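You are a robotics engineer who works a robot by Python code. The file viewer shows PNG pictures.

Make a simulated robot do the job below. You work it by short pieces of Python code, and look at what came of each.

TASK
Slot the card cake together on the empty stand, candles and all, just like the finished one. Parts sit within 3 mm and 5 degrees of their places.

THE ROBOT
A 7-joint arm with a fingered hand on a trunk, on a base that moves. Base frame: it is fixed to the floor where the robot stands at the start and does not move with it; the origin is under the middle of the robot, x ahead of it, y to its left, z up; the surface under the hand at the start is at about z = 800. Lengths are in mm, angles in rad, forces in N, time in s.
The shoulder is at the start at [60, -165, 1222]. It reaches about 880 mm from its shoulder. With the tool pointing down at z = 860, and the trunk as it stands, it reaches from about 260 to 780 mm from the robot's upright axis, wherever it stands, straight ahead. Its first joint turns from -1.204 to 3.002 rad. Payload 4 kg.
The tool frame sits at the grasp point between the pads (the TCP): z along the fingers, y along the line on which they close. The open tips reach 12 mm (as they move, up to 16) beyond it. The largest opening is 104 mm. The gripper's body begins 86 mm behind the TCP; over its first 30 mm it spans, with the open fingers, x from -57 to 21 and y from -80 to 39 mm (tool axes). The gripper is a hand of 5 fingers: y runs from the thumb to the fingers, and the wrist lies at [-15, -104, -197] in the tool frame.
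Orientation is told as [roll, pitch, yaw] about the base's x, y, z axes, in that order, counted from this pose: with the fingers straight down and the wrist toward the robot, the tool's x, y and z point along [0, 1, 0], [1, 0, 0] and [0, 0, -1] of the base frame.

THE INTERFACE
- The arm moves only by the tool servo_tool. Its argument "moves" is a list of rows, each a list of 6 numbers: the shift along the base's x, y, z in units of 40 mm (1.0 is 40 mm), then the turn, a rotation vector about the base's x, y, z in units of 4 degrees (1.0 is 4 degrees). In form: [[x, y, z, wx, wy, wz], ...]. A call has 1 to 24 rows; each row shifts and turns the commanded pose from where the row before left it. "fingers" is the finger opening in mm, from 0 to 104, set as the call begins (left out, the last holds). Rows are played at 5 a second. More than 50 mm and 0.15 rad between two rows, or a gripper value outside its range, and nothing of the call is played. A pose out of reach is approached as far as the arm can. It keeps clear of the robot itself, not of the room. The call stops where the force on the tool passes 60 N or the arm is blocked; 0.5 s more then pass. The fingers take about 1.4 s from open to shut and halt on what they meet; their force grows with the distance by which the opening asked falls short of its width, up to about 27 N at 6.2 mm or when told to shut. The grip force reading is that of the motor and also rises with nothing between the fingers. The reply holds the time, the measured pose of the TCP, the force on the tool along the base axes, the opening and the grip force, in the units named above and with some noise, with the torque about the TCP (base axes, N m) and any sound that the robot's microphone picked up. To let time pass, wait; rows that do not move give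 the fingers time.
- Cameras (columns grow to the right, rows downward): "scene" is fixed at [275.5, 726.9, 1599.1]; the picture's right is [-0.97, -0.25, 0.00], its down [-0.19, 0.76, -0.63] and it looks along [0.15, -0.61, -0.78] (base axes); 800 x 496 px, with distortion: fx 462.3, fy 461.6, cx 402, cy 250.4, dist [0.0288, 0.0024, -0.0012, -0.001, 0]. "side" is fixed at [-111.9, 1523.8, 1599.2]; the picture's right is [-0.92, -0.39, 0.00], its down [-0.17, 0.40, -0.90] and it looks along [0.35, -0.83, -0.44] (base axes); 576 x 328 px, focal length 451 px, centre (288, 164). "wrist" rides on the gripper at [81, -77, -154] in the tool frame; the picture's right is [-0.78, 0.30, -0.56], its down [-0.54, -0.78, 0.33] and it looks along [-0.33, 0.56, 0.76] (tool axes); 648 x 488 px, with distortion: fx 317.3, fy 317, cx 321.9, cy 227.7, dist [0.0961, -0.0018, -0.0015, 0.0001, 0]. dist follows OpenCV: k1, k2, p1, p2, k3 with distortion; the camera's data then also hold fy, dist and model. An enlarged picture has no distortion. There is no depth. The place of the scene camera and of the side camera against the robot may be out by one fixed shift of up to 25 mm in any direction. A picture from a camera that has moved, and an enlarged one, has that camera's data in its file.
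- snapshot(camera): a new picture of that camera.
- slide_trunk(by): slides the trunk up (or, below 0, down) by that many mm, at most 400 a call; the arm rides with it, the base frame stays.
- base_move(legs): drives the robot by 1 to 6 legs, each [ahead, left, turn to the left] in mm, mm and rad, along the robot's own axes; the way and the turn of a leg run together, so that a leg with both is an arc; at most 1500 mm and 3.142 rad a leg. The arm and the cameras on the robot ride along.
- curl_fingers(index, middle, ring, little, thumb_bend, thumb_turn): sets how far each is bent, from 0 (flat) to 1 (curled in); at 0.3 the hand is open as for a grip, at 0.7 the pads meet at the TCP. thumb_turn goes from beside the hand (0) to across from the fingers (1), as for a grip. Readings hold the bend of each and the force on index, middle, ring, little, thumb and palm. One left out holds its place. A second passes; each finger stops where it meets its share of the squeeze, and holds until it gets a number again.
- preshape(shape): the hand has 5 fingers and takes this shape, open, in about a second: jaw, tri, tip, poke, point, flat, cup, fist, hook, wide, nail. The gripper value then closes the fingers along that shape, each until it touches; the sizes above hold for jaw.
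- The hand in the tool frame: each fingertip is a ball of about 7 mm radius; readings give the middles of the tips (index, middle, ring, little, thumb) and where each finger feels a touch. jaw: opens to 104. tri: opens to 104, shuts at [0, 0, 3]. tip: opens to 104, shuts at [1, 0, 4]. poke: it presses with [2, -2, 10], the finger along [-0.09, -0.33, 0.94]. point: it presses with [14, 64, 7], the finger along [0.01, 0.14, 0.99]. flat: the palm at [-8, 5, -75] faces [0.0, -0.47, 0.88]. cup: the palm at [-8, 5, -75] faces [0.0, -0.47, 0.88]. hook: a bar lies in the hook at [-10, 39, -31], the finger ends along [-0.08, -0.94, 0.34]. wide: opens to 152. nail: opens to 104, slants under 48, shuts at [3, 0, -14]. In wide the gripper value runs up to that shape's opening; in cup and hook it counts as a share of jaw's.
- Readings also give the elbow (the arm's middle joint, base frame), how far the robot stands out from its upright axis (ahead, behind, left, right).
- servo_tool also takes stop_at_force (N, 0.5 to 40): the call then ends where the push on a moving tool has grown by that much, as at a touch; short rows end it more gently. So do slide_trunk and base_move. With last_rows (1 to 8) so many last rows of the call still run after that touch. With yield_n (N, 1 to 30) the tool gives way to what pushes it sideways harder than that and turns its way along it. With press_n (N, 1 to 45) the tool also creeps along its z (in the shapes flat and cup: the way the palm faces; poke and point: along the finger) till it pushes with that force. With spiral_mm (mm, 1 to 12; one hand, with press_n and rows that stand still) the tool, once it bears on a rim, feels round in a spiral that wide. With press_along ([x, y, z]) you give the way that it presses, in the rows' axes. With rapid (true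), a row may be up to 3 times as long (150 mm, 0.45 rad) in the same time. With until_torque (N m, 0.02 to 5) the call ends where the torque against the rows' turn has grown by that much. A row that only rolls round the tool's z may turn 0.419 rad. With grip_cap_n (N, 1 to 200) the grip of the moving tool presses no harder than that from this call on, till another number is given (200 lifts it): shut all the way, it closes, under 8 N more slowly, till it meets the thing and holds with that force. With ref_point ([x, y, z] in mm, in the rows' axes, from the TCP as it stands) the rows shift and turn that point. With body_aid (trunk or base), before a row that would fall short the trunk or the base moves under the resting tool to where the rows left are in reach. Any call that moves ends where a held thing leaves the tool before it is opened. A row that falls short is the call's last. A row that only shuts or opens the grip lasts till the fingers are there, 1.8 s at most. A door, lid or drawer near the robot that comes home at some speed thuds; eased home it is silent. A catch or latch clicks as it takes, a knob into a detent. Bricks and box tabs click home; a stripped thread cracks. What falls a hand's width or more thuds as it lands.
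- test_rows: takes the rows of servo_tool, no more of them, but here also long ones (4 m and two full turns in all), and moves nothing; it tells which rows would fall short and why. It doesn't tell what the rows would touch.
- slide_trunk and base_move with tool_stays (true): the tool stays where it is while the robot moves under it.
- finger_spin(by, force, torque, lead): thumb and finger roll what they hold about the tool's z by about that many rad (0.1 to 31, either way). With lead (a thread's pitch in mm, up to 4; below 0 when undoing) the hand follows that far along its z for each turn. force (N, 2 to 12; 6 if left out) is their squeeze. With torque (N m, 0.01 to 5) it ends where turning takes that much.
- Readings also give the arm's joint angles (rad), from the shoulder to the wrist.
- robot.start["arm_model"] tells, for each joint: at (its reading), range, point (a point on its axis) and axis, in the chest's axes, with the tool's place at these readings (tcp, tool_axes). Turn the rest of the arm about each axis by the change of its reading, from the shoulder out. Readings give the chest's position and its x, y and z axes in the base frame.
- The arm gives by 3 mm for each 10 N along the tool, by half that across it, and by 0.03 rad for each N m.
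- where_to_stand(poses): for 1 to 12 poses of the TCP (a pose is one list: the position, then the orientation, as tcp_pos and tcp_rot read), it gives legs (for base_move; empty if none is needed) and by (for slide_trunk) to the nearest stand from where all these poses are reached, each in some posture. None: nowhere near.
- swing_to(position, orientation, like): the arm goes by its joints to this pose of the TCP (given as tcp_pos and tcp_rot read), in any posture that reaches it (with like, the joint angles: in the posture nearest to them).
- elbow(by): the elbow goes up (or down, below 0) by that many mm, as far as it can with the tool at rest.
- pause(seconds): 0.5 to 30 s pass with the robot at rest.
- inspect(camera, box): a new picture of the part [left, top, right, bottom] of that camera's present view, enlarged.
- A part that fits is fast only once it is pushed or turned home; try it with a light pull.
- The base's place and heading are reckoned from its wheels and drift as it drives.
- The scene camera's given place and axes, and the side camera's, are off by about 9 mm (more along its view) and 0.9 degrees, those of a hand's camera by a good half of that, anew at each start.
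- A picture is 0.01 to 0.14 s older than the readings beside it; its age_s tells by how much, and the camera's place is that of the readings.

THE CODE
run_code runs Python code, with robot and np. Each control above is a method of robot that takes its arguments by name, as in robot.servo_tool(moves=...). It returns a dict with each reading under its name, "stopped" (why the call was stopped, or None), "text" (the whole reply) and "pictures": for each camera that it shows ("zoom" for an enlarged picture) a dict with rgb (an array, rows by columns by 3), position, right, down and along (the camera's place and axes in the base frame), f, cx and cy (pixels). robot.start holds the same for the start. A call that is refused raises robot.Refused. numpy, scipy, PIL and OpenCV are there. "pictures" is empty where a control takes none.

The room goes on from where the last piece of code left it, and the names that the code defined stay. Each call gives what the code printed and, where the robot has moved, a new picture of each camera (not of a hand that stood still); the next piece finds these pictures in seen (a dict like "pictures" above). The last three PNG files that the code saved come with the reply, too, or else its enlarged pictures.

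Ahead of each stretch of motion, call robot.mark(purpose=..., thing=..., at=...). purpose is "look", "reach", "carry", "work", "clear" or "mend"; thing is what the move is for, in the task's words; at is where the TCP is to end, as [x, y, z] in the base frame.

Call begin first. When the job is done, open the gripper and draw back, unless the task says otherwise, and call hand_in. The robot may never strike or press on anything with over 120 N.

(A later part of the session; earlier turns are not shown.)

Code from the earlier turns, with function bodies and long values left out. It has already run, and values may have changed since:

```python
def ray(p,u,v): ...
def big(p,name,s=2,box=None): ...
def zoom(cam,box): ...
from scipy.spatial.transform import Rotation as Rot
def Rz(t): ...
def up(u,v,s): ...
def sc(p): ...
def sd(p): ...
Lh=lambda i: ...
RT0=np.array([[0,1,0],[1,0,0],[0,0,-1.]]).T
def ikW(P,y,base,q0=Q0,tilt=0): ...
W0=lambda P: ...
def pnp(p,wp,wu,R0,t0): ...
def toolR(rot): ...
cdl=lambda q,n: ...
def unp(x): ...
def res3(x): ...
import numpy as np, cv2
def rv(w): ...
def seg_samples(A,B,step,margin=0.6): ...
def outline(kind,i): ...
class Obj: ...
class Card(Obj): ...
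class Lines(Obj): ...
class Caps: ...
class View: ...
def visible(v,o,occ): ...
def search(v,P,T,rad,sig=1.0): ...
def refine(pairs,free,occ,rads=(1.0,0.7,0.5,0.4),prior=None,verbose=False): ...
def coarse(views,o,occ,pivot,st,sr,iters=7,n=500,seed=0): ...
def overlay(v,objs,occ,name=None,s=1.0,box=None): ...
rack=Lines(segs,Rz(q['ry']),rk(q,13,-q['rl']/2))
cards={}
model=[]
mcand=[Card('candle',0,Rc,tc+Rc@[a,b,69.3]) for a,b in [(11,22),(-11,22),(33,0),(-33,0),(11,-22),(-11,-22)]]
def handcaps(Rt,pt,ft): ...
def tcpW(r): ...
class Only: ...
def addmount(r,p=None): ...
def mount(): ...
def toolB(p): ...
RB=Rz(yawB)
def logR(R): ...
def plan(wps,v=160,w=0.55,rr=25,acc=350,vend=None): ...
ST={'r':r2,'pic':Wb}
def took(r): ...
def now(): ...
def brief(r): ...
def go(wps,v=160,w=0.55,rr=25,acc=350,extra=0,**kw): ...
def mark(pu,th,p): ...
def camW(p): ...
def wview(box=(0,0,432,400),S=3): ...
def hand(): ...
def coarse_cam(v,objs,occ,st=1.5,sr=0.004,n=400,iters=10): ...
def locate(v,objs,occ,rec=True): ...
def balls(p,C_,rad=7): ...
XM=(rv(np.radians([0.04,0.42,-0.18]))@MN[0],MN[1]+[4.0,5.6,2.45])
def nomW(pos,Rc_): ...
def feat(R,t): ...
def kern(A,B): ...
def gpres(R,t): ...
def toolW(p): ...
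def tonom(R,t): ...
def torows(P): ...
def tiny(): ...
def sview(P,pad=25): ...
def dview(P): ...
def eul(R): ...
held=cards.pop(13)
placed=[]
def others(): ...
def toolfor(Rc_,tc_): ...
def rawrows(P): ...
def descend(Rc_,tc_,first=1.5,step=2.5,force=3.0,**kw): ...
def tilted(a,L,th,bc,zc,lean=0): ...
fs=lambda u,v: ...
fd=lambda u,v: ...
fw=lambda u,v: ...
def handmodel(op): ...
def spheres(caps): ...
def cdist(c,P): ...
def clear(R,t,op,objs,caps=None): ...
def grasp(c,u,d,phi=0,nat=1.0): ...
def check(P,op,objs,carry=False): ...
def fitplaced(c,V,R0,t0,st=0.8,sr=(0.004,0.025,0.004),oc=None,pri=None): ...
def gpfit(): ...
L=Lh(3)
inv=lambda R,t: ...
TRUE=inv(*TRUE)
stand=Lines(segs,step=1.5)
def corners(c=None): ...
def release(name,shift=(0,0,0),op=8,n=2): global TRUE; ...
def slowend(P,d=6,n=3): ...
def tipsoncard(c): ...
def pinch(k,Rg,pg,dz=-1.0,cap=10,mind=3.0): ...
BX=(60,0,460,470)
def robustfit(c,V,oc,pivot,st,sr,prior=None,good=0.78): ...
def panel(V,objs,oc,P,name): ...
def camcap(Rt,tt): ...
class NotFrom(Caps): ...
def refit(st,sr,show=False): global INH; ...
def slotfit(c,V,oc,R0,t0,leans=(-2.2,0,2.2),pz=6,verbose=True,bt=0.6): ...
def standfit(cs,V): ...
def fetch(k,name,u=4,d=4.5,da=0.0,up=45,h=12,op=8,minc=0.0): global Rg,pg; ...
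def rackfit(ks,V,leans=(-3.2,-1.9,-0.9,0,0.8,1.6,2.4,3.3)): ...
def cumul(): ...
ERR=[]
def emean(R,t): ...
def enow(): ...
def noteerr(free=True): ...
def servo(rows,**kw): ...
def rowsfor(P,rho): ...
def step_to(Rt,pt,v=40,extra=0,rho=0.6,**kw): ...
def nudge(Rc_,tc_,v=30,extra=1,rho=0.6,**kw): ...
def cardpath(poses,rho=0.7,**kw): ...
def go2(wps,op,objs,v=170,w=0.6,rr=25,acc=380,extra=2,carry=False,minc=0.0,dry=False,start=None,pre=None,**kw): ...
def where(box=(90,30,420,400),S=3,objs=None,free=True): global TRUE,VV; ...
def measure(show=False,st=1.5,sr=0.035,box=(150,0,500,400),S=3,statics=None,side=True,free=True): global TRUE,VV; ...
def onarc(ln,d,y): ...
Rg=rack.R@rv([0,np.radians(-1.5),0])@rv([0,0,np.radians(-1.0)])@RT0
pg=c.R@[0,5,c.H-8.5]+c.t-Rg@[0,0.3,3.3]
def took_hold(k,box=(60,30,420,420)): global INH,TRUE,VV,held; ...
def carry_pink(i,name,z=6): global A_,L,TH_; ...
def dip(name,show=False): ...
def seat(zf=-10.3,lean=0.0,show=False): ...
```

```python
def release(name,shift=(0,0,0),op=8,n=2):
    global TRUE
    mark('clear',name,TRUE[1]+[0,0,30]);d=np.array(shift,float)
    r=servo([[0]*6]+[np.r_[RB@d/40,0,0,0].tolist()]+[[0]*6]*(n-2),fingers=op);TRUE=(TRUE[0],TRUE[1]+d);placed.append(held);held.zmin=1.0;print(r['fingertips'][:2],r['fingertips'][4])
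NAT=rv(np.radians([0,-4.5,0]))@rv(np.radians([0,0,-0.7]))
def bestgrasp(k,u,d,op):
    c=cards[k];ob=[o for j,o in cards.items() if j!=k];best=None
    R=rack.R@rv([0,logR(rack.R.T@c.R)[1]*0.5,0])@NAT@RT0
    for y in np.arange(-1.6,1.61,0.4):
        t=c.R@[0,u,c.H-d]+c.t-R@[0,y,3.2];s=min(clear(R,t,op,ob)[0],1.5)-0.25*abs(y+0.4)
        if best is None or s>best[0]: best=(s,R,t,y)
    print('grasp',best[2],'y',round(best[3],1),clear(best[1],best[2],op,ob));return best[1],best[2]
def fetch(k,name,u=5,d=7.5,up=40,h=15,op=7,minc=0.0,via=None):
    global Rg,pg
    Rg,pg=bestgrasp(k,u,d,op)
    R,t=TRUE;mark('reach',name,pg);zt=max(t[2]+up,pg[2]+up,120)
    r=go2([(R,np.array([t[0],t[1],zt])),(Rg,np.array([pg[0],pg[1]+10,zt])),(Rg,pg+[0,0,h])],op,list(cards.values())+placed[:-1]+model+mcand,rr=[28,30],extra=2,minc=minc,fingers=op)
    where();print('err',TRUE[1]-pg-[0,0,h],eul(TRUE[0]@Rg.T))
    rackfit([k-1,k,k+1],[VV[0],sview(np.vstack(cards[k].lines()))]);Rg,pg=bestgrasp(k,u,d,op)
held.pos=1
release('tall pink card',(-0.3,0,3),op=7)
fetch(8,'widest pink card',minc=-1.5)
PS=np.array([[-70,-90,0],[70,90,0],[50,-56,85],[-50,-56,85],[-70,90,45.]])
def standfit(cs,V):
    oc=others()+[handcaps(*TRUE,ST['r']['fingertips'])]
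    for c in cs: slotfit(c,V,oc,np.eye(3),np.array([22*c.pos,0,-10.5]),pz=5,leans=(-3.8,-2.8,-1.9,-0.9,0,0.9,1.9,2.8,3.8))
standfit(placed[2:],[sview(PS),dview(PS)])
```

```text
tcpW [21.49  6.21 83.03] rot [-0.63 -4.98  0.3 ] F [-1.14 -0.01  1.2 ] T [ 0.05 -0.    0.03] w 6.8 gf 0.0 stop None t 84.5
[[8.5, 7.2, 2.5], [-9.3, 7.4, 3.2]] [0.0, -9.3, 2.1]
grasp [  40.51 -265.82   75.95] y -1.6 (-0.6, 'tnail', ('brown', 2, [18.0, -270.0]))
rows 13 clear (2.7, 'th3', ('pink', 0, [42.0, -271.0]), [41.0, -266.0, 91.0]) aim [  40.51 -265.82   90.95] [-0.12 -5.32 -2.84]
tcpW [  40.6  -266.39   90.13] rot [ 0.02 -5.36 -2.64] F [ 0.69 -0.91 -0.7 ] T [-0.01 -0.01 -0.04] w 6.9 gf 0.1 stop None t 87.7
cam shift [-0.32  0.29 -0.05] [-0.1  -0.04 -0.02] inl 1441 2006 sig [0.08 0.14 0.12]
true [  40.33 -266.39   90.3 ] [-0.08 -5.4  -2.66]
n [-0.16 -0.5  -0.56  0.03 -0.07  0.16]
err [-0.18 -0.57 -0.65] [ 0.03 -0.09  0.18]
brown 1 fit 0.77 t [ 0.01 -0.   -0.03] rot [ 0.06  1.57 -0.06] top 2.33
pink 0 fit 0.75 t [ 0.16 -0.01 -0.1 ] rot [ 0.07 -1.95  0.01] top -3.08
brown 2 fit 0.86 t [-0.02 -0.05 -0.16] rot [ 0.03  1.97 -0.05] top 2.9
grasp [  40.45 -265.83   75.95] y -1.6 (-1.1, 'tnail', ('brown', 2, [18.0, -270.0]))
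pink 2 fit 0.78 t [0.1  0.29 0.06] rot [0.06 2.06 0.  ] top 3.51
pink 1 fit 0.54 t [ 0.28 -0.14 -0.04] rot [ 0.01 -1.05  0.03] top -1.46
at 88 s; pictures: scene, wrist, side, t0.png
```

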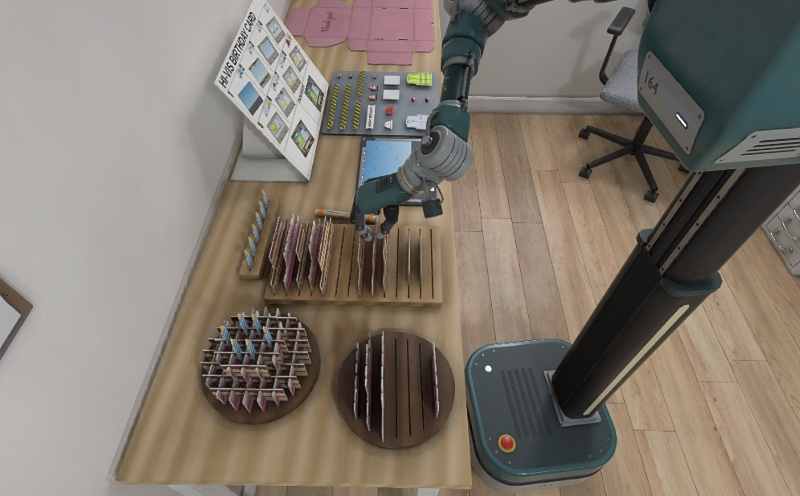

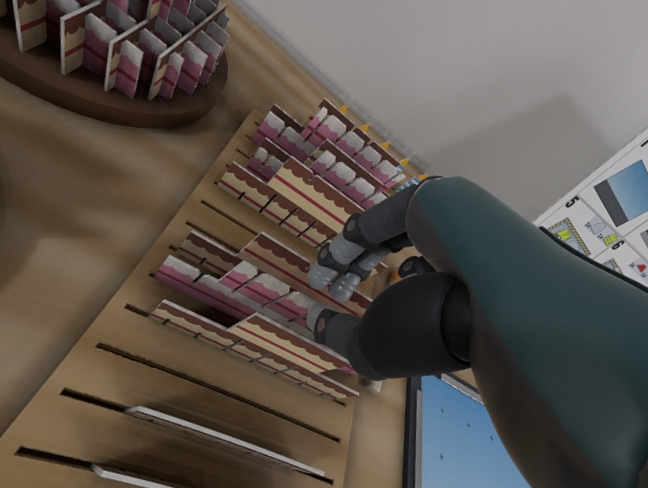

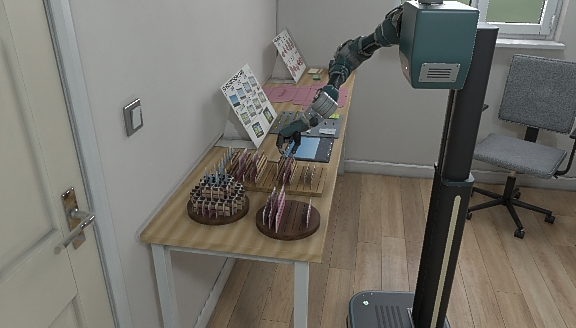

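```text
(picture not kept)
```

```python
def pinch(k,Rg,pg,dz=0.0,cap=10,mind=4.5,op=7):
    c=cards[k];r=step_to(Rg,pg+[0,0,dz],v=35,extra=0,stop_at_force=4);where(free=False);T=tipsoncard(c);print('err',TRUE[1]-pg,'tips',T.ravel(),'clear',clear(*TRUE,op,[o for j,o in cards.items() if j!=k]))
    if T[:,2].max()>-mind: print('TOO HIGH');return False
    r=servo([[0]*6]*3,fingers=0,grip_cap_n=cap);print(r['fingertips'][:2],r['fingertips'][4],r['finger forces']);took_hold(k);return True
def extract(name,h=21):
    R,t=TRUE;mark('carry',name,t+[0,0,h])
    r=servo(rowsfor([(R,t+[0,0,z]) for z in (0,2,5.5,10,15,h-1.5,h)],1.0),stop_at_force=2.5);print(r['finger forces'])
    if r['finger forces'][4]<2: print('LOST');return False
    f=measure(box=(60,30,420,420),statics=list(cards.values())+[rack],side=False,st=1,sr=0.03);T=tipsoncard(held);print(T.ravel());return f>0.65 and T[:,2].max()<-3.5
ok=pinch(8,Rg,pg+[0.8,0,0]) and extract('widest pink card')
if ok: carry_pink(0,'widest pink card')
```

```text
step [  0.92   0.57 -14.35] [-0.03  0.04 -0.18]
tcpW [  41.08 -265.19   74.95] rot [-0.14 -5.46 -2.57] F [-0.08  0.85  0.8 ] T [-0.01 -0.02 -0.01] w 6.9 gf 0.2 stop None t 89.0
cam shift [-0.43 -1.01 -0.01] [ 0.06  0.03 -0.09] inl 1248 1896 sig [0.08 0.13 0.13]
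true [  40.43 -266.17   74.8 ] [-0.08 -5.42 -2.65]
n [-0.92 -0.64 -1.48  0.05 -0.11  0.28]
err [-0.82 -0.35 -1.14] tips [ 8.62 12.77 -8.21  8.48 -4.13 -8.41 -5.46  4.7  -8.48] clear (-1.4, 'tnail', ('brown', 2, [18.0, -270.0]))
tcpW [  41.17 -265.35   75.  ] rot [-0.15 -5.48 -2.58] F [ 0.51 -0.03 -0.1 ] T [ 0.02  0.   -0.02] w 0.1 gf 9.7 stop None t 90.4
[[8.7, 5.0, 4.3], [-8.4, 5.6, 4.5]] [-0.4, -6.8, 2.4] [4.1, 4.9, 0.1, 0.0, 9.0, 0.1]
cam shift [-0.45 -0.96 -0.01] [ 0.05  0.03 -0.09] inl 1106 1713 sig [0.1  0.17 0.14]
n [-0.84 -0.77 -1.41  0.03 -0.13  0.27]
0.76 true [  40.51 -266.3    74.87] card [  41.87 -269.83  -14.17] [ 0.69 -1.55 -2.08] in hand [-3.49 -6.94 88.79] [ 3.91  0.74 -0.56]
tips [ 8.2  12.69 -8.91  8.04 -4.21 -8.9  -5.89  4.63 -9.17]
tcpW [  40.96 -266.71   97.24] rot [-0.06 -5.39 -3.06] F [-0.13 -0.48  0.2 ] T [-0.02 -0.03 -0.01] w 0.1 gf 10.2 stop None t 92.2
[4.2, 4.5, 0.0, 0.0, 8.8, 0.0]
cam shift [-0.36  0.65  0.22] [ 0.05 -0.02 -0.03] inl 1154 1847 sig [0.11 0.19 0.14]
n [-0.66 -0.39  0.11  0.13 -0.09 -0.13]
fit 0.81 [(250, 301, 0.035), (271, 341, 0.073)] sig [0.05 0.1  0.14]
card [  38.08 -271.51    8.29] [-0.52  0.73 -3.09] in hand [ -5.89 -10.61  88.5 ] [ 6.14 -0.66 -0.03] true [  40.6  -265.97   97.41]
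[ 8.39 13.09 -8.24  8.42 -3.8  -8.64 -5.59  4.9  -9.24]
rows 16 clear (8.9, 'mid3', ('pink', 1, [22.0, -0.0]), [1.0, 3.0, 99.0]) aim [ 1.08  2.91 99.32] [ 3.26 -6.14 -0.17]
tcpW [ 1.15  5.84 99.67] rot [ 3.24 -6.06 -0.01] F [ 0.43 -0.32  0.  ] T [0.01 0.01 0.01] w 0.1 gf 10.1 stop None t 96.0
[4.2, 4.6, 0.0, 0.0, 8.9, 0.1]
cam shift [ 0.34 -0.6  -1.23] [0.01 0.04 0.  ] inl 1822 2417 sig [0.1  0.17 0.16]
n [ 0.26  2.02 -0.83 -0.02  0.1   0.14]
fit 0.82 [(288, 344, 0.041), (216, 259, 0.099), (247, 316, 0.175)] sig [0.06 0.09 0.13]
card [0.49 4.7  8.29] [2.86 0.18 0.52] in hand [ -5.66 -10.32  89.31] [ 6.23 -0.37 -0.37] true [ 1.38  5.27 98.36]
corners [  1.27 -83.19   3.9 ] [-0.29 92.58 12.67] L 88.0
[ 7.98 13.22 -7.53  7.9  -3.67 -7.84 -6.06  5.11 -8.51]
at 96 s; pictures: scene, wrist, side, t1.png, t0.png
```

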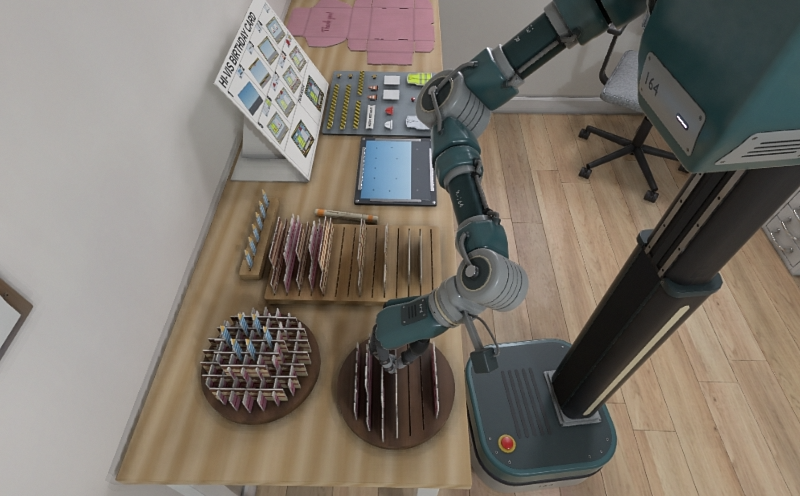

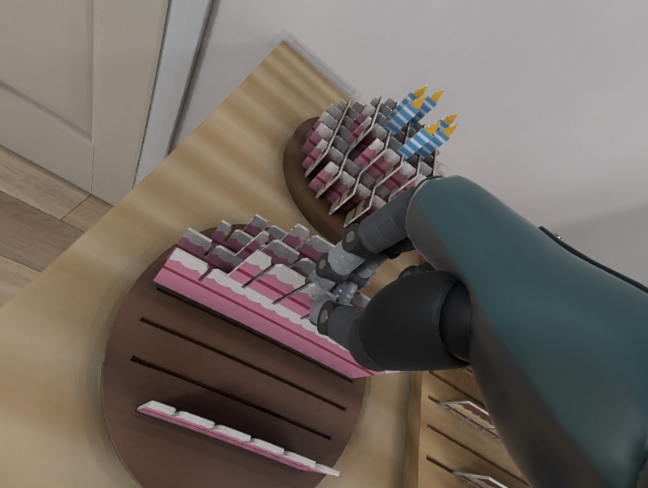

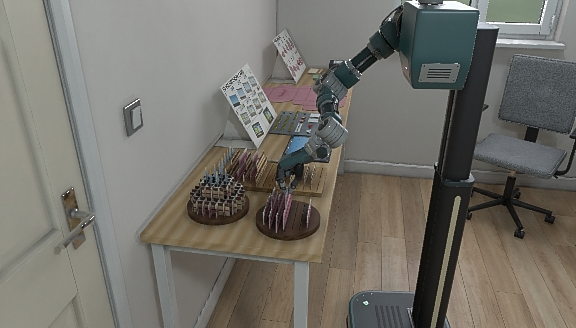

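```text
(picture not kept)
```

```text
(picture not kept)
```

```python
def standfit(cs,V,extra=[]):
    oc=others()+[handcaps(*TRUE,ST['r']['fingertips']),NotFrom(camcap(*TRUE),TRUE[0]@XM[1]+TRUE[1])]+extra
    for c in cs: slotfit(c,V,oc,np.eye(3),np.array([22*c.pos,0,-10.5]),pz=5,leans=(-3.8,-2.8,-1.9,-0.9,0,0.9,1.9,2.8,3.8))
standfit(placed[2:],[VV[0],sview(PS)],[held])
dip('widest pink card')
```

```text
pink 2 fit 0.72 t [-0.03  0.28 -0.06] rot [ 0.05  2.14 -0.04] top 3.51
pink 1 fit 0.46 t [ 0.5  -0.16 -0.07] rot [-0.01 -3.31  0.04] top -4.99
total [-0.77 -4.9  -9.29] [-0.25 -0.18 -0.52]
tcpW [ 1.43  1.18 89.22] rot [ 3.34 -6.14 -0.47] F [-0.14  0.24  0.9 ] T [ 0.03  0.   -0.01] w 0.1 gf 10.5 stop None t 98.0
cam shift [-0.75 -1.35  0.45] [-0.08  0.14 -0.05] inl 1796 2393 sig [0.09 0.15 0.15]
n [-0.15  0.54 -0.07  0.25  0.24  0.1 ]
fit 0.78 [(257, 318, 0.058), (190, 241, 0.103), (200, 275, 0.199)] sig [0.09 0.1  0.14]
card [-0.21 -0.22 -0.58] [ 3.4  -0.07  0.24] in hand [-4.95 -9.88 89.47] [ 5.97  0.15 -0.58] true [ 0.26 -0.44 89.57]
corners [  0.16 -88.06  -5.8 ] [-0.58 87.62  4.64] L 88.0
at 98 s; pictures: scene, wrist, side, t1.png
```

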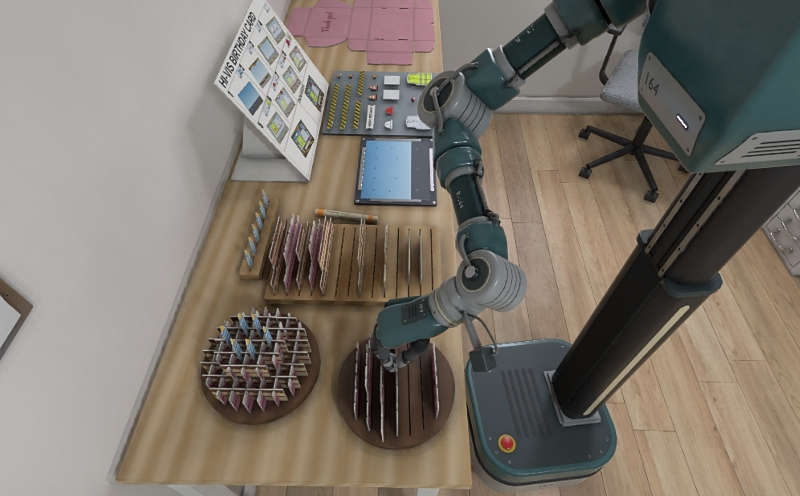

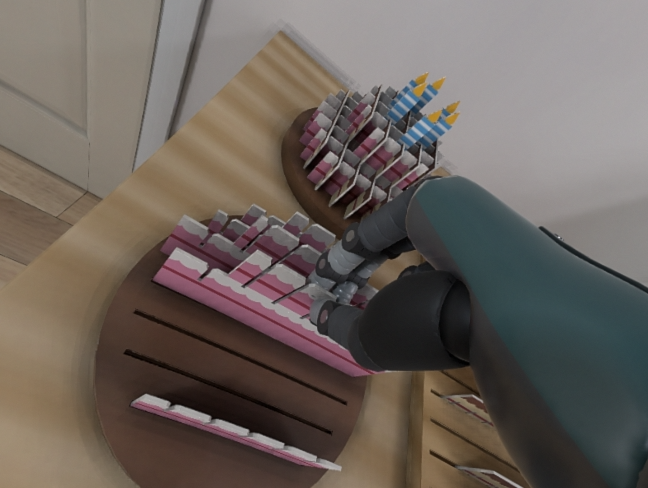

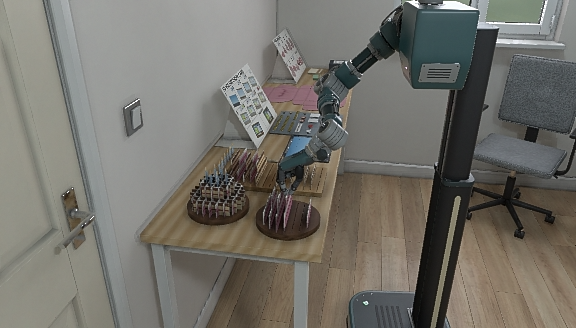

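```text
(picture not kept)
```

```python
c=placed[3];V=[VV[0],sview(PS),dview(PS)];V[2].wt=0.5
oc=others()+[held,handcaps(*TRUE,ST['r']['fingertips']),NotFrom(camcap(*TRUE),VV[0].t)]
def freefit(c,V,oc,starts):
    out=[]
    for ln,z in starts:
        c.R=rv([0,np.radians(ln),0]);c.t=np.array([22*c.pos,0,-5.5+z])-c.R@[0,0,5];f=robustfit(c,V,oc,c.t+[0,0,5],0.6,[0.005,0.015,0.004],good=0.7);out.append((f[0],c.R.copy(),c.t.copy()))
    f,c.R,c.t=max(out,key=lambda o:o[0]);print(c.pos,round(f,2),c.t,eul(c.R),'top',round((c.R@[0,0,c.H]+c.t)[0]-22*c.pos,2))
freefit(c,V,oc,[(-5,1.5),(-3,1.5),(0,1.5),(3,1.5),(-4,0)]);panel(V,[c],oc,np.vstack(c.lines()),'a.png')
```

```text
1 0.51 [ 22.24   3.77 -10.91] [-1.61 -1.01 -0.04] top -1.43
at 98 s; pictures: a.png
```

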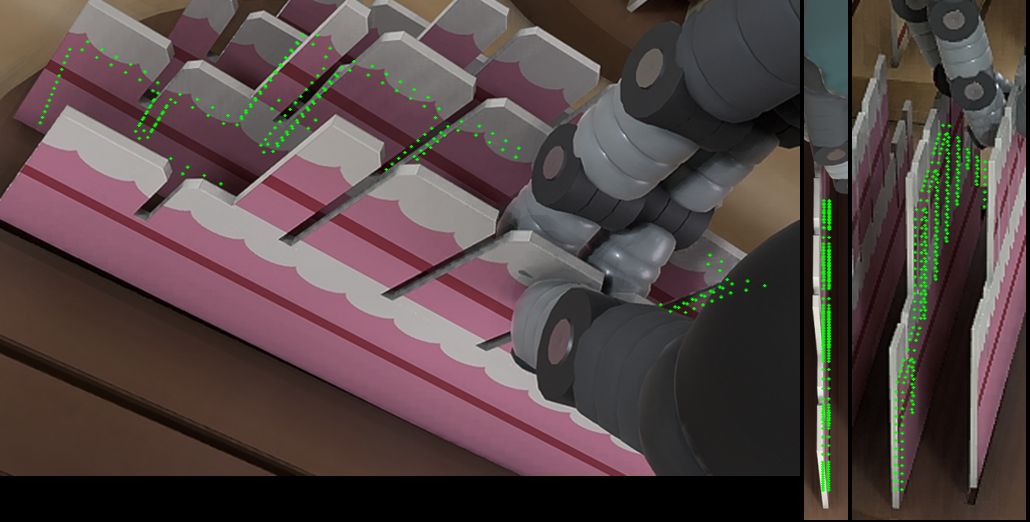

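```python
out=[]
for th,db,zc in ((3.5,4,-10.4),(3.5,9,-10.4),(2,5,-6),(0,5,0),(3.7,14,-10.4)):
    for ln in (0,2.5):
        c.R,c.t=tilted(22,Lh(1),th,-Lh(1)+db,zc,ln);f=robustfit(c,V,oc,c.t,1.5,[0.012,0.02,0.004],good=0.65);out.append((f[0],c.R.copy(),c.t.copy()))
    if max(o[0] for o in out)>0.7: break
f,c.R,c.t=max(out,key=lambda o:o[0]);print(round(f,2),c.t,eul(c.R));corners(c);panel(V,[c],oc,np.vstack(c.lines()),'a.png')
```

```text
0.75 [21.77  9.88 -5.48] [ 3.64  1.23 -0.12]
corners [ 21.54 -75.16 -10.89] [22.   94.91 -0.07] L 85.21
at 98 s; pictures: a.png
```

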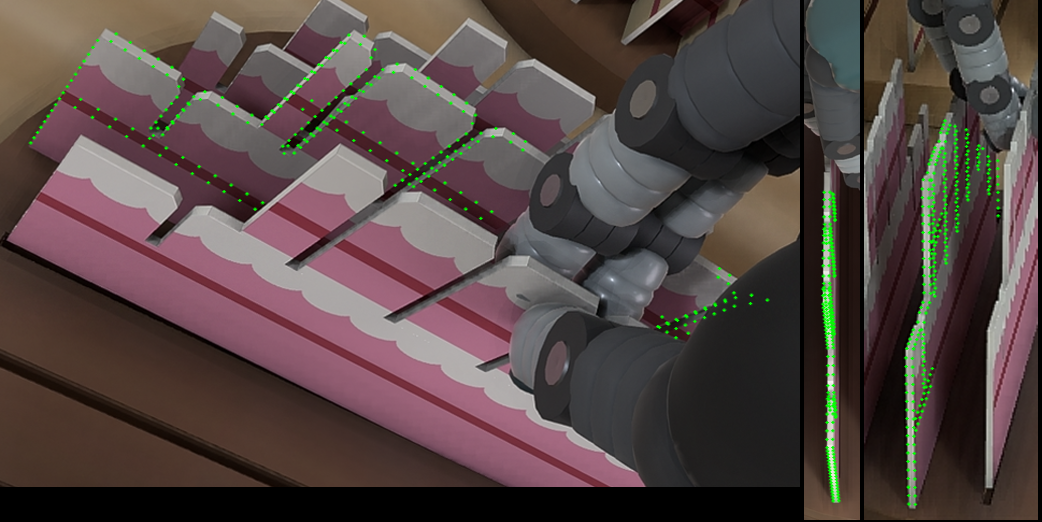

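```python
for zf in (-10.3,-8.5,-7):
    R,t=toolfor(*tilted(A_,L,0,-L,zf));print(zf,clear(R,t,0,placed)[:2],clear(R,t,9,placed)[:2])
seat(-8.3)
print(clear(*TRUE,0,placed),clear(*TRUE,9,placed),ST['r']['finger forces'])
```

```text
-10.3 (-2.1, 'mid2') (-4.6, 'mid2')
-8.5 (-1.4, 'mid2') (-3.3, 'mid3')
-7 (-0.4, 'mid2') (-2.6, 'mid3')
total [ 0.31  5.57 -7.87] [-3.4   0.06 -0.24]
tcpW [ 1.24  3.18 84.72] rot [-0.16 -6.2  -0.75] F [-2.06 -1.52  1.6 ] T [-0.02 -0.   -0.01] w 0.1 gf 10.0 stop stopped in row 5: the force on the tool changed by as much as was asked; the commanded pose now lies on the row's line, as far along as the tool got t 99.5
cam shift [-1.16 -0.08 -0.39] [-0.03 -0.09 -0.03] inl 1783 2485 sig [0.09 0.15 0.17]
n [ 0.  0. -0.  0.  0. -0.]
fit 0.78 [(239, 297, 0.067), (181, 207, 0.072), (171, 250, 0.205)] sig [0.1  0.11 0.15]
card [ 0.21  0.68 -5.26] [ 2.08 -0.18 -0.17] in hand [-2.08 -9.89 89.24] [ 6.13  2.25 -0.51] true [ 0.27  2.98 84.52]
corners [ -0.03 -87.26  -8.45] [ 0.45 88.62 -2.07] L 88.0
(1.1, 'mid2', ('pink', 1, [22.0, 10.0])) (-1.4, 'mid3', ('pink', 1, [22.0, 10.0])) [4.6, 7.5, 0.0, 0.1, 10.3, 0.0]
at 99 s; pictures: scene, wrist, side, t0.png
```

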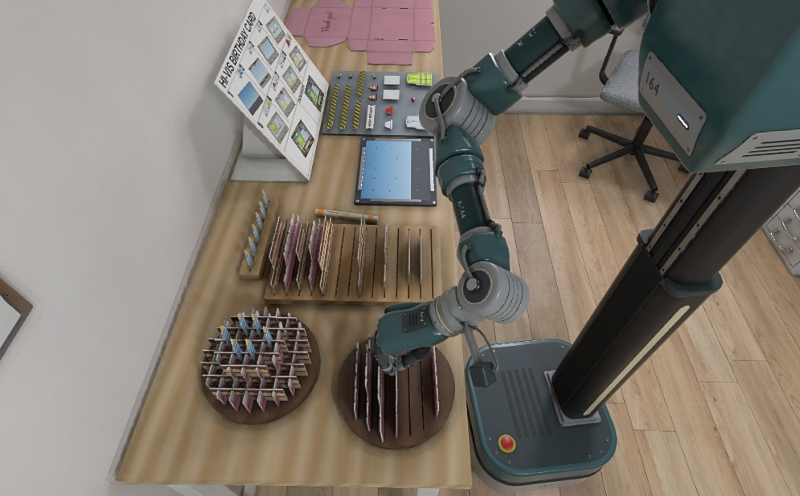

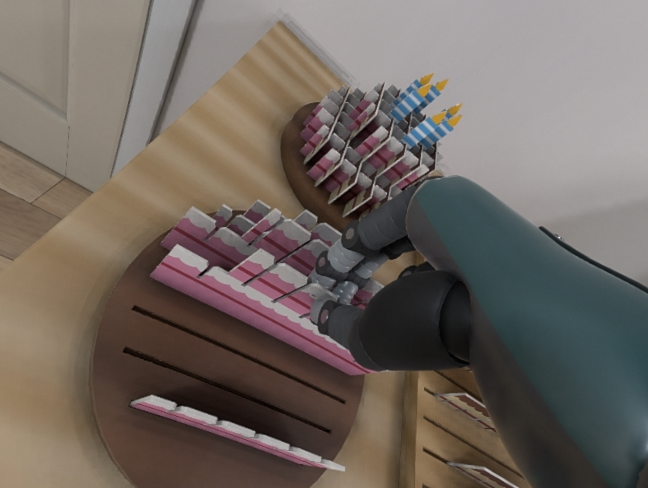

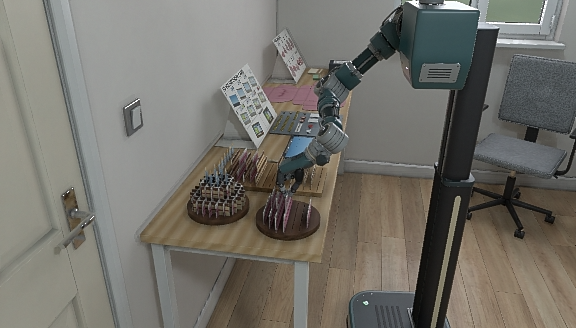

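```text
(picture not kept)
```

```python
print([l for l in ST['r']['text'].split('\n') if l.startswith(('touch','fingertips'))])
ps=[tilted(A_,L,1.8,-L-0.1,-8.0,-0.4),tilted(A_,L,1.2,-L-0.5,-7.4,-0.8),tilted(A_,L,0.6,-L-0.5,-6.8,-0.9),tilted(A_,L,0.4,-L-0.4,-6.8,-0.9)]
mark('work','widest pink card into its groove',toolfor(*ps[-1])[1])
r=cardpath(ps,rho=1.0,stop_at_force=6);print(r['finger forces']);measure(box=BX,st=0.7,sr=0.02,free=False);corners()
```

```text
['fingertips: [[8.7, 4.7, 4.2], [-8.4, 5.6, 4.5], [-25.5, -5.0, -64.8], [-37.1, -6.0, -70.8], [-1.1, -6.4, 3.3]]', 'touch: [[9.3, 0.2, 3.0], [-7.7, 0.3, 4.2], -, -, [-0.8, -2.0, 2.8]]']
total [-1.34  1.55 -1.04] [-1.68 -0.72  0.14]
tcpW [-0.26  3.11 84.97] rot [-2.24 -6.83 -0.7 ] F [-0.87 -2.87  4.4 ] T [0.01 0.01 0.01] w 0.1 gf 10.3 stop None t 100.8
[4.5, 6.0, 0.0, 0.0, 9.9, 0.0]
cam shift [-0.48  0.95 -0.56] [-0.01 -0.2   0.04] inl 1826 2544 sig [0.1  0.13 0.19]
n [ 0.88 -0.44  1.25 -0.38 -0.   -0.14]
fit 0.76 [(236, 298, 0.054), (146, 205, 0.073), (188, 250, 0.2)] sig [0.1  0.12 0.14]
card [ 0.45  0.5  -4.83] [ 1.43 -0.52 -0.02] in hand [ -0.15 -10.31  89.05] [ 6.52  3.67 -0.54] true [-0.19  4.09 84.73]
corners [  0.43 -87.47  -7.03] [ 0.47 88.47 -2.64] L 88.0
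at 101 s; pictures: scene, wrist, side, t1.png
```

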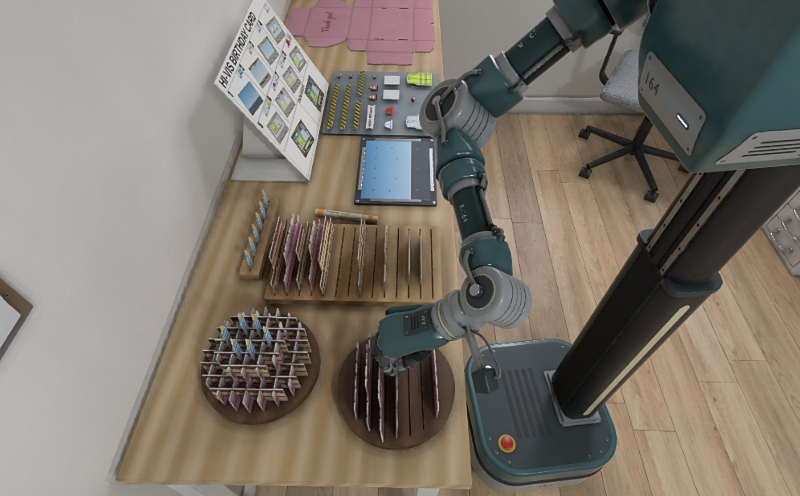

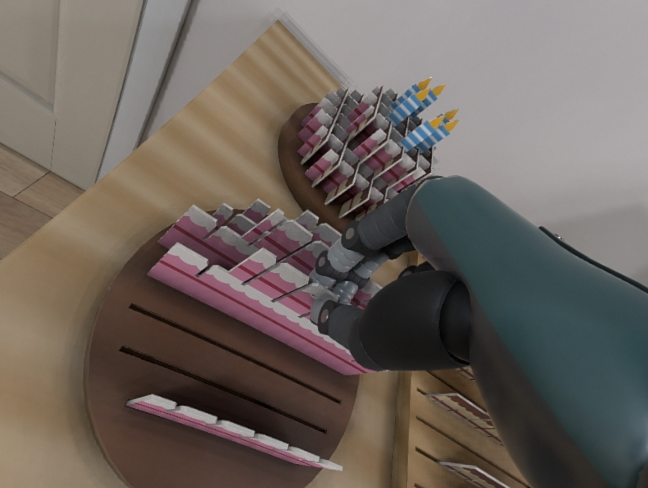

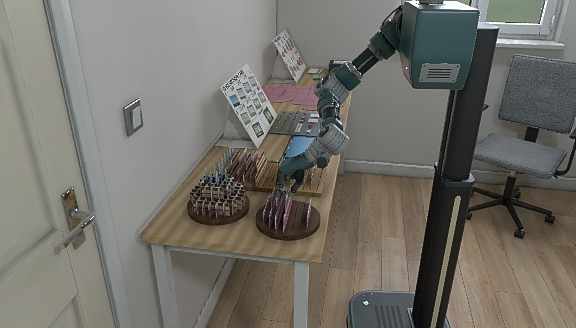

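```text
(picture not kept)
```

```python
ps=[tilted(-0.2,L,1.5,-L+0.2,-5.0,-0.4),tilted(-0.2,L,1.5,-L-0.8,-4.2,-0.4),tilted(-0.2,L,1.3,-L-1.1,-4.4,-0.4),tilted(-0.2,L,0.7,-L-1.0,-4.8,-0.4),tilted(-0.2,L,0.2,-L-0.8,-5.4,-0.4),tilted(-0.2,L,0,-L-0.5,-6.2,-0.4)]
r=cardpath(ps,rho=0.3,stop_at_force=7);print(r['finger forces']);measure(box=BX,st=0.7,sr=0.02,free=False);corners()
```

```text
total [-0.47  1.23 -1.48] [-1.43  0.12  0.01]
tcpW [-1.99  6.05 83.41] rot [-3.65 -6.69 -0.34] F [ 1.4  -0.17 -0.1 ] T [0.01 0.05 0.02] w 0.1 gf 10.3 stop None t 102.5
[4.1, 5.2, 0.0, 0.0, 9.0, 0.1]
cam shift [0.35 0.   0.44] [-0.   -0.11 -0.08] inl 1786 2402 sig [0.09 0.13 0.17]
n [-0.6   0.47  1.14 -0.11  0.13  0.09]
fit 0.74 [(237, 297, 0.054), (133, 199, 0.056), (182, 254, 0.198)] sig [0.1  0.11 0.15]
card [ 0.26 -0.4  -5.72] [-0.87 -1.11 -0.08] in hand [-0.62 -8.85 89.54] [ 5.69  2.79 -0.35] true [-1.52  5.93 84.01]
corners [  0.11 -88.39  -4.39] [ 0.4  87.59 -7.06] L 88.0
at 102 s; pictures: scene, wrist, side, t0.png
```

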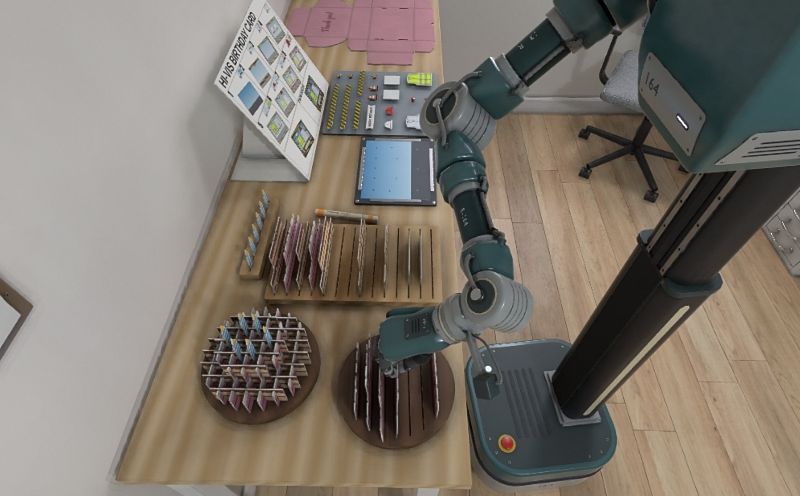

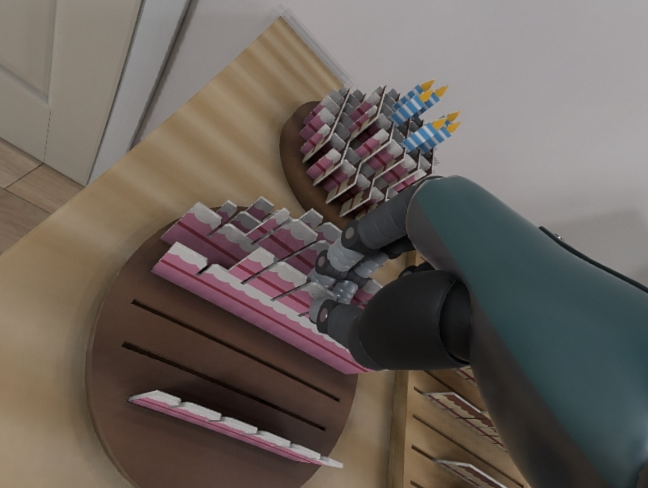

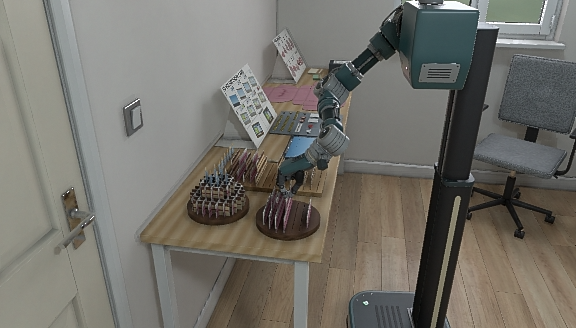

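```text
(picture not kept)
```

```python
def release(name,op=10,n=3):
    mark('clear',name,TRUE[1]+[0,0,30])
    r=servo([[0]*6]*n,fingers=op);placed.append(held);held.zmin=1.0;ft=np.array(r['fingertips']);print(ft[[0,1,4]].ravel(),r['finger forces'],'gap',ft[:2,1].min()-ft[4,1]-14)
def look_stand(cs,free=False,box=None):
    global TRUE,VV
    where(box or BX,objs=[stand]+model+[p for p in placed if p not in cs],free=free)
    V=[VV[0],sview(PS),dview(PS)];V[2].wt=0.5;oc=others()+[handcaps(*TRUE,ST['r']['fingertips']),NotFrom(camcap(*TRUE),VV[0].t)];VV=V
    for c in cs:
        R0,t0=c.R.copy(),c.t.copy();out=[]
        if c.kind=='pink': starts=[(R0,t0)]+[(rv([0,np.radians(l),0]),np.array([22*c.pos-np.radians(l)*5,0,-10.6])) for l in (0,-2,2)]
        elif c.kind=='brown': starts=[(R0,t0),(Rz(np.pi/2),np.array([0,22*c.pos,-0.5]))]
        else: starts=[(R0,t0),(np.eye(3),np.array([*c.pos,68.9]))]
        for R,t in starts:
            c.R,c.t=R.copy(),t.copy();f=robustfit(c,V,oc,c.t+[0,0,5],0.7,[0.008,0.02,0.004],good=0.68);out.append((f[0],c.R.copy(),c.t.copy()))
            if f[0]>0.74: break
        f,c.R,c.t=max(out,key=lambda o:o[0]);print(c.kind,c.pos,'fit',round(f,2),c.t,np.degrees(Rot.from_matrix(c.R).as_euler('xyz')))
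held.pos=0;release('widest pink card');look_stand([placed[-1],placed[3]]);corners(placed[3])
```

```text
tcpW [-3.64  7.69 84.81] rot [-3.59 -6.74 -0.34] F [-4.19  0.18  2.7 ] T [-0.01 -0.08 -0.05] w 7.9 gf 0.1 stop None t 104.4
[  9.4  10.5   3.8  -8.8  10.9   4.2   0.5 -12.1   3.3] [0.0, 4.5, 0.1, 0.0, 0.1, 0.0] gap 8.600000000000001
cam shift [ 0.2  -1.17 -0.77] [-0.06 -0.14 -0.12] inl 1753 2155 sig [0.1  0.16 0.2 ]
true [-3.3   6.2  84.36] [-3.66 -6.88 -0.47]
n [-2.39  0.74  1.48 -0.11  0.04  0.05]
pink 0 fit 0.74 [  0.56   0.   -11.52] [ 0.23 -1.95  0.03]
pink 1 fit 0.75 [22.33  9.68 -5.64] [3.54 3.25 0.07]
corners [ 22.14 -75.36 -10.9 ] [22.53 94.73 -0.39] L 85.21
at 104 s; pictures: scene, wrist, side, t1.png
```

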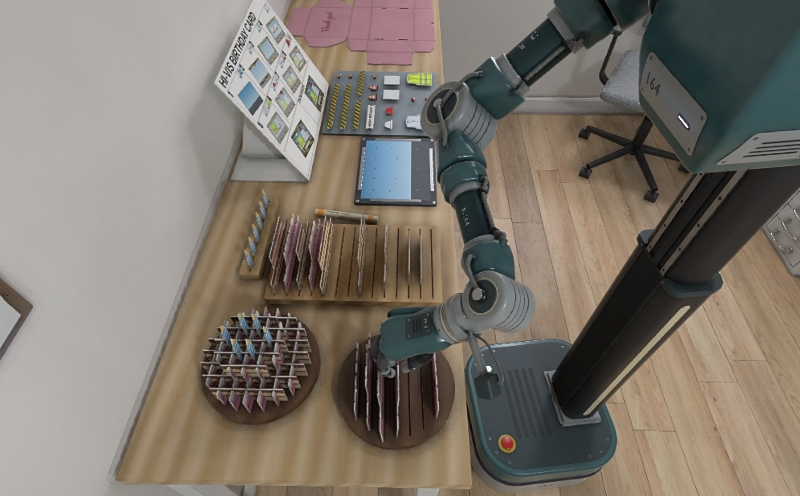

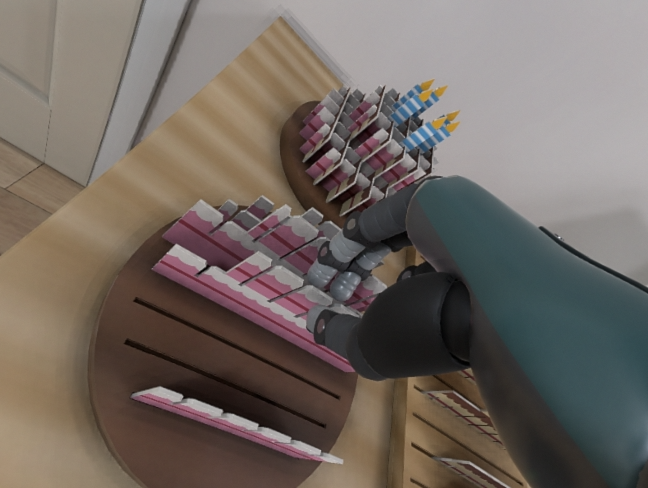

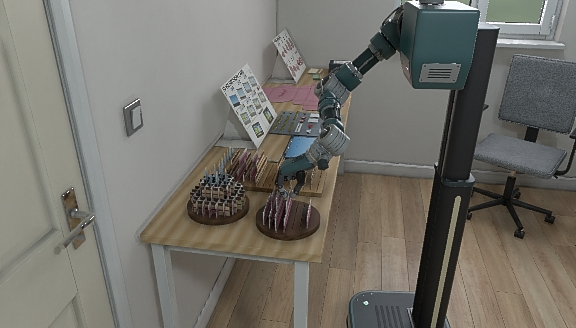

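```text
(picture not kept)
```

```python
print([l for l in ST['r']['text'].split('\n') if l.startswith(('touch','fingertips','mean'))])
c=placed[3];X=np.array([[-1,u,95] for u in (-22,-15,-8,0)])@c.R.T+c.t;print((X-TRUE[1])@TRUE[0]);print(clear(*TRUE,10,[c]))
A=zoom('side',[262,165,302,195]);big(A,'a.png',1.8)
```

```text
['mean force: [-2.04, -0.86, 0.59]', 'fingertips: [[9.4, 10.5, 3.8], [-8.8, 10.9, 4.2], [-25.1, -3.9, -65.4], [-37.1, -6.0, -70.8], [0.5, -12.1, 3.3]]', 'touch: [-, [-6.6, 30.9, -1.2], -, -, -]']
[[-24.14  30.26   1.81]
 [-17.19  30.3    0.94]
 [-10.25  30.33   0.06]
 [ -2.31  30.38  -0.94]]
(4.9, 'mid2', ('pink', 1, [22.0, 10.0]))
at 104 s; pictures: a.png
```

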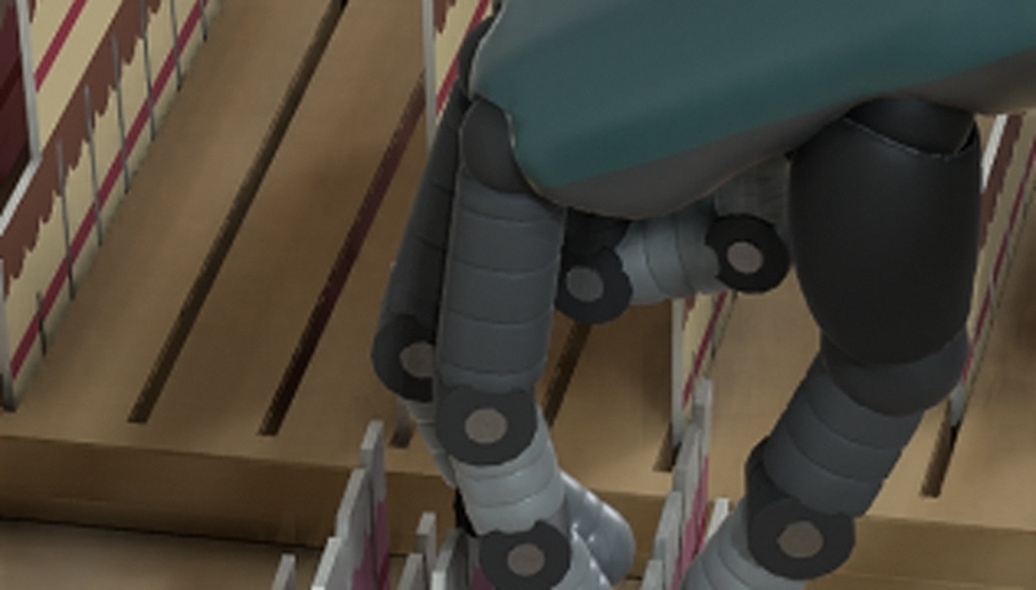

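```python
def onx(p,u,v,x):
    o,d=ray(p,u,v);o=TRUE[0].T@(o-TRUE[1]);d=TRUE[0].T@d;return o+d*(x-o[0])/d[0]
for nm,u,v,x in (('mPIP',417,357,-1),('iPIP',486,426,19.5),('iDIP',524,560,17.5),('tIP',800,540,8.6),('rPIP',585,283,-18),('rDIP',743,256,-17)): print(nm,onx(sd(A),*up(u,v,1.8),x))
def handmodel(op):
    c=op/14.;f=lambda a,b:np.array(a,float)*(1-c)+np.array(b,float)*c
    it,idp,ipp,ik_=f([8.4,6,3.6],[9,14,4]),f([9.5,15.5,-9],[10,20.9,-9.5]),f([11.5,26.5,-33],[11.5,28.7,-33.7]),np.array([14,24,-78.])
    mt,md,mp,mk=f([-8.7,6,3.6],[-8.7,14,4.6]),f([-9,20.5,-4.5],[-9,26.5,-6]),f([-9,37,-29],[-9,40,-30]),np.array([-8,26,-82.])
    tt,ti,tm=f([0,-7,2.5],[0,-14.4,3]),f([0,-19.5,-15],[0,-24.8,-16.4]),f([0,-36,-44],[0,-38,-45])
    A=np.array
    return [(it,idp,7.2),(idp,ipp,7.7),(ipp,ik_,8.7),(mt,md,7.3),(md,mp,7.8),(mp,mk,8.7),(tt,ti,7.8),(ti,tm,9),(A([0,-35,-55.]),A([0,-32,-85.]),15),
      (it+[0,6,2],it+[0,7,0.5],2.2),(mt+[0,4.5,4.5],mt+[0,6,3.5],2.2),(tt+[0,-6.5,2],tt+[0,-7.5,0.5],2.2),
      (A([-26,18,-45.]),A([-25,-8,-46.]),8.5),(A([-26,18,-45.]),A([-28,24,-82.]),8.5),(A([-40,18,-53.]),A([-38,-4,-53.]),8),(A([-42,18,-53.]),A([-46,18,-85.]),8)]+[(A([x,15,-88.]),A([x,-60,-130.]),17) for x in (6,-18,-41)]
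c=placed[3];Rp=rv(np.radians([-15,0,0]))@rv(np.radians([0,-4,0]))@RT0;mball=np.array([-8.3,4,3.5])
edge=c.R@[0,Lh(1),30]+c.t;print(edge)
p0=np.array([23.2,edge[1]+7.2+5,edge[2]])-Rp@mball;p1=p0+[0,-15.5,0]
print(clear(Rp,p0,0,placed),clear(Rp,p1,0,[p for p in placed if p is not c]))
R,t=TRUE;mark('mend','pink card that was dragged up',p0)
P=go2([(R,t+[0,0,32]),(Rp,np.array([p0[0],p0[1]+12,118])),(Rp,p0+[0,6,25]),(Rp,p0)],4,placed,rr=[16,45,20],dry=True)
r=servo(rowsfor(P[:4],1.0));TRUE=P[3]
r=servo(rowsfor(P[3:],0.0)+[[0]*6],fingers=0)
look_stand([placed[-1],c],free=True);corners(c);print(r['fingertips'],TRUE[1]-p0)
```

```text
mPIP [ -1.    40.96 -30.48]
iPIP [ 19.5   27.03 -33.93]
iDIP [17.5  18.86 -9.75]
tIP [  8.6  -21.87 -16.52]
rPIP [-18.    18.35 -38.32]
rDIP [-17.    -5.31 -48.94]
[24.23 92.87 29.5 ]
(4.5, 'mid3', ('pink', 1, [22.0, 10.0])) (5.2, 'th2', ('pink', 0, [1.0, 0.0]))
rows 10 clear (2.0, 'idx3', ('pink', 0, [1.0, 0.0]), [-3.0, 6.0, 93.0]) aim [ 18.97 113.92  30.46] [-14.99  -3.98   0.52]
tcpW [  6.12  37.55 118.72] rot [-6.99 -5.87 -0.38] F [0.08 0.7  0.1 ] T [-0.   -0.01 -0.01] w 9.7 gf 0.0 stop None t 105.7
tcpW [ 18.02 115.25 108.44] rot [-14.37  -4.06   0.52] F [0.1  0.39 0.  ] T [ 0.03  0.01 -0.02] w 0.1 gf 9.8 stop None t 107.7
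cam shift [-0.75  0.63 -1.  ] [-0.02 -0.2   0.06] inl 891 1121 sig [0.18 0.35 0.41]
true [ 17.8  115.92 107.77] [-14.39  -4.26   0.56]
n [-0.89  1.32 53.63  0.44 -0.19  0.05]
pink 0 fit 0.75 [  0.57  -1.54 -12.23] [-0.25 -1.97 -0.13]
pink 1 fit 0.63 [22.77 10.21 -3.06] [ 3.33 -1.36  0.03]
corners [ 22.93 -74.86  -8.01] [22.61 95.27  1.89] L 85.21
[[9.0, 4.2, 3.5], [-8.9, 3.0, 2.9], [-25.8, -6.3, -65.6], [-35.5, -5.5, -69.8], [-0.2, -2.7, 2.2]] [-1.16  2.   77.31]
at 108 s; pictures: scene, wrist, side, t1.png
```

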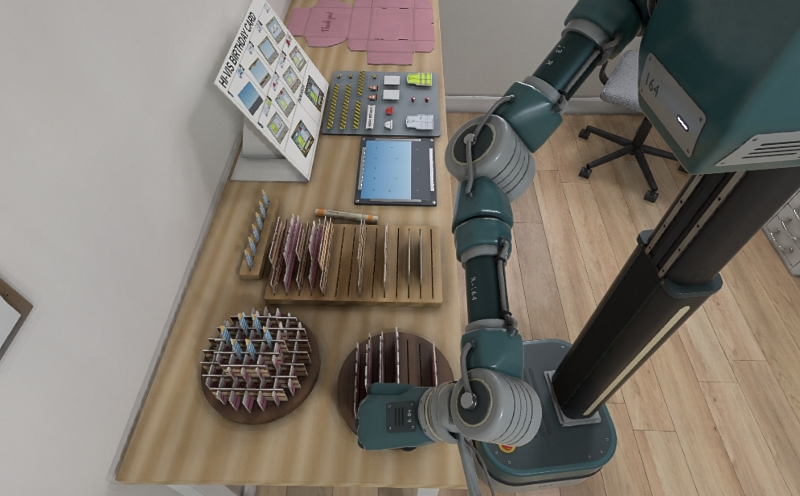

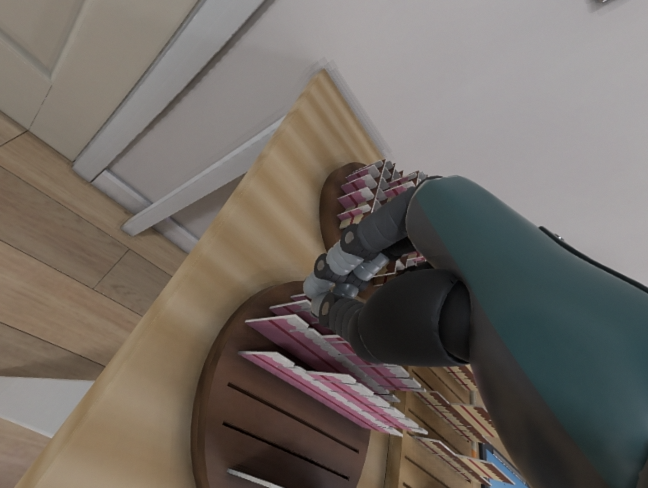

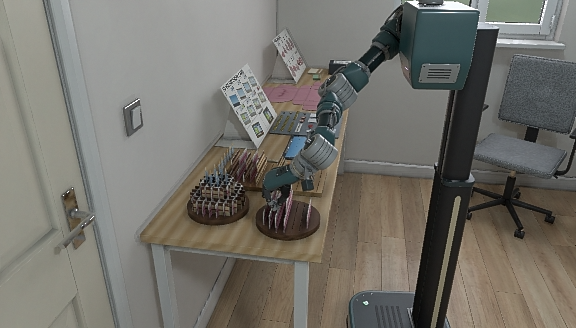

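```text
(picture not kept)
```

```python
ERR.pop();print(r['text'])
P=plan([TRUE,(Rp,p0+[0,6,25]),(Rp,p0)],100)
print(robot.test_rows(moves=rawrows(P))['text'])
```

```text
clock: 107.7
tcp_pos: [331.2, 526.7, 928.2]
tcp_rot: [-0.251, -0.07, 0.277]
contact_force: [0.0, 0.4, 0.0]
ft_torque: [0.03, 0.02, -0.02]
width: 0.1
grip_force: 9.8
shape: tri
bend: [0.71, 0.71, 1.0, 1.0, 0.7, 1.0]
finger forces: [0.0, 0.0, 0.1, 0.1, 0.1, 0.0]
fingertips: [[9.0, 4.2, 3.5], [-8.9, 3.0, 2.9], [-25.8, -6.3, -65.6], [-35.5, -5.5, -69.8], [-0.2, -2.7, 2.2]]
joint angles: [0.88, -0.405, -1.602, 0.969, 0.173, -1.618, 1.468]
elbow: [254.6, 216.6, 1177.9]
out of reach, approached as far as the arm can: row 3 (row 3: joint 2 at its end (1 is at the shoulder); short by 10.0 mm and 0.017 rad)
joints allow a turn about the tool's z of: [0.0, -2.094]
trunk travel left (down, up): [-865.0, 45.0]
robot x, y, heading: [-26.2, 125.5, 0.348]
stands out: [513.0, 240.0, 343.0, 240.0]
chest position: [-19.8, 128.0, 1369.4]
chest axes: [[0.9393, 0.3432, -0.0023], [-0.3432, 0.9393, -0.0005], [0.0019, 0.0013, 1.0]]
would fall short: row 2, 3, 4 (row 2: joint 2 at its end (1 is at the shoulder); short by 18.0 mm and 0.0 rad; the last pose is in reach with the trunk moved by -100.0 mm; with body_aid the robot looks for a place from which the rows are in reach)
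fingertips at the last pose, as now bent (base frame): [[334.0, 532.0, 843.0], [337.0, 515.0, 848.0], [324.0, 513.0, 918.0], [326.0, 504.0, 925.0], [329.0, 522.0, 847.0]]
at 108 s; pictures: scene, wrist, side
```

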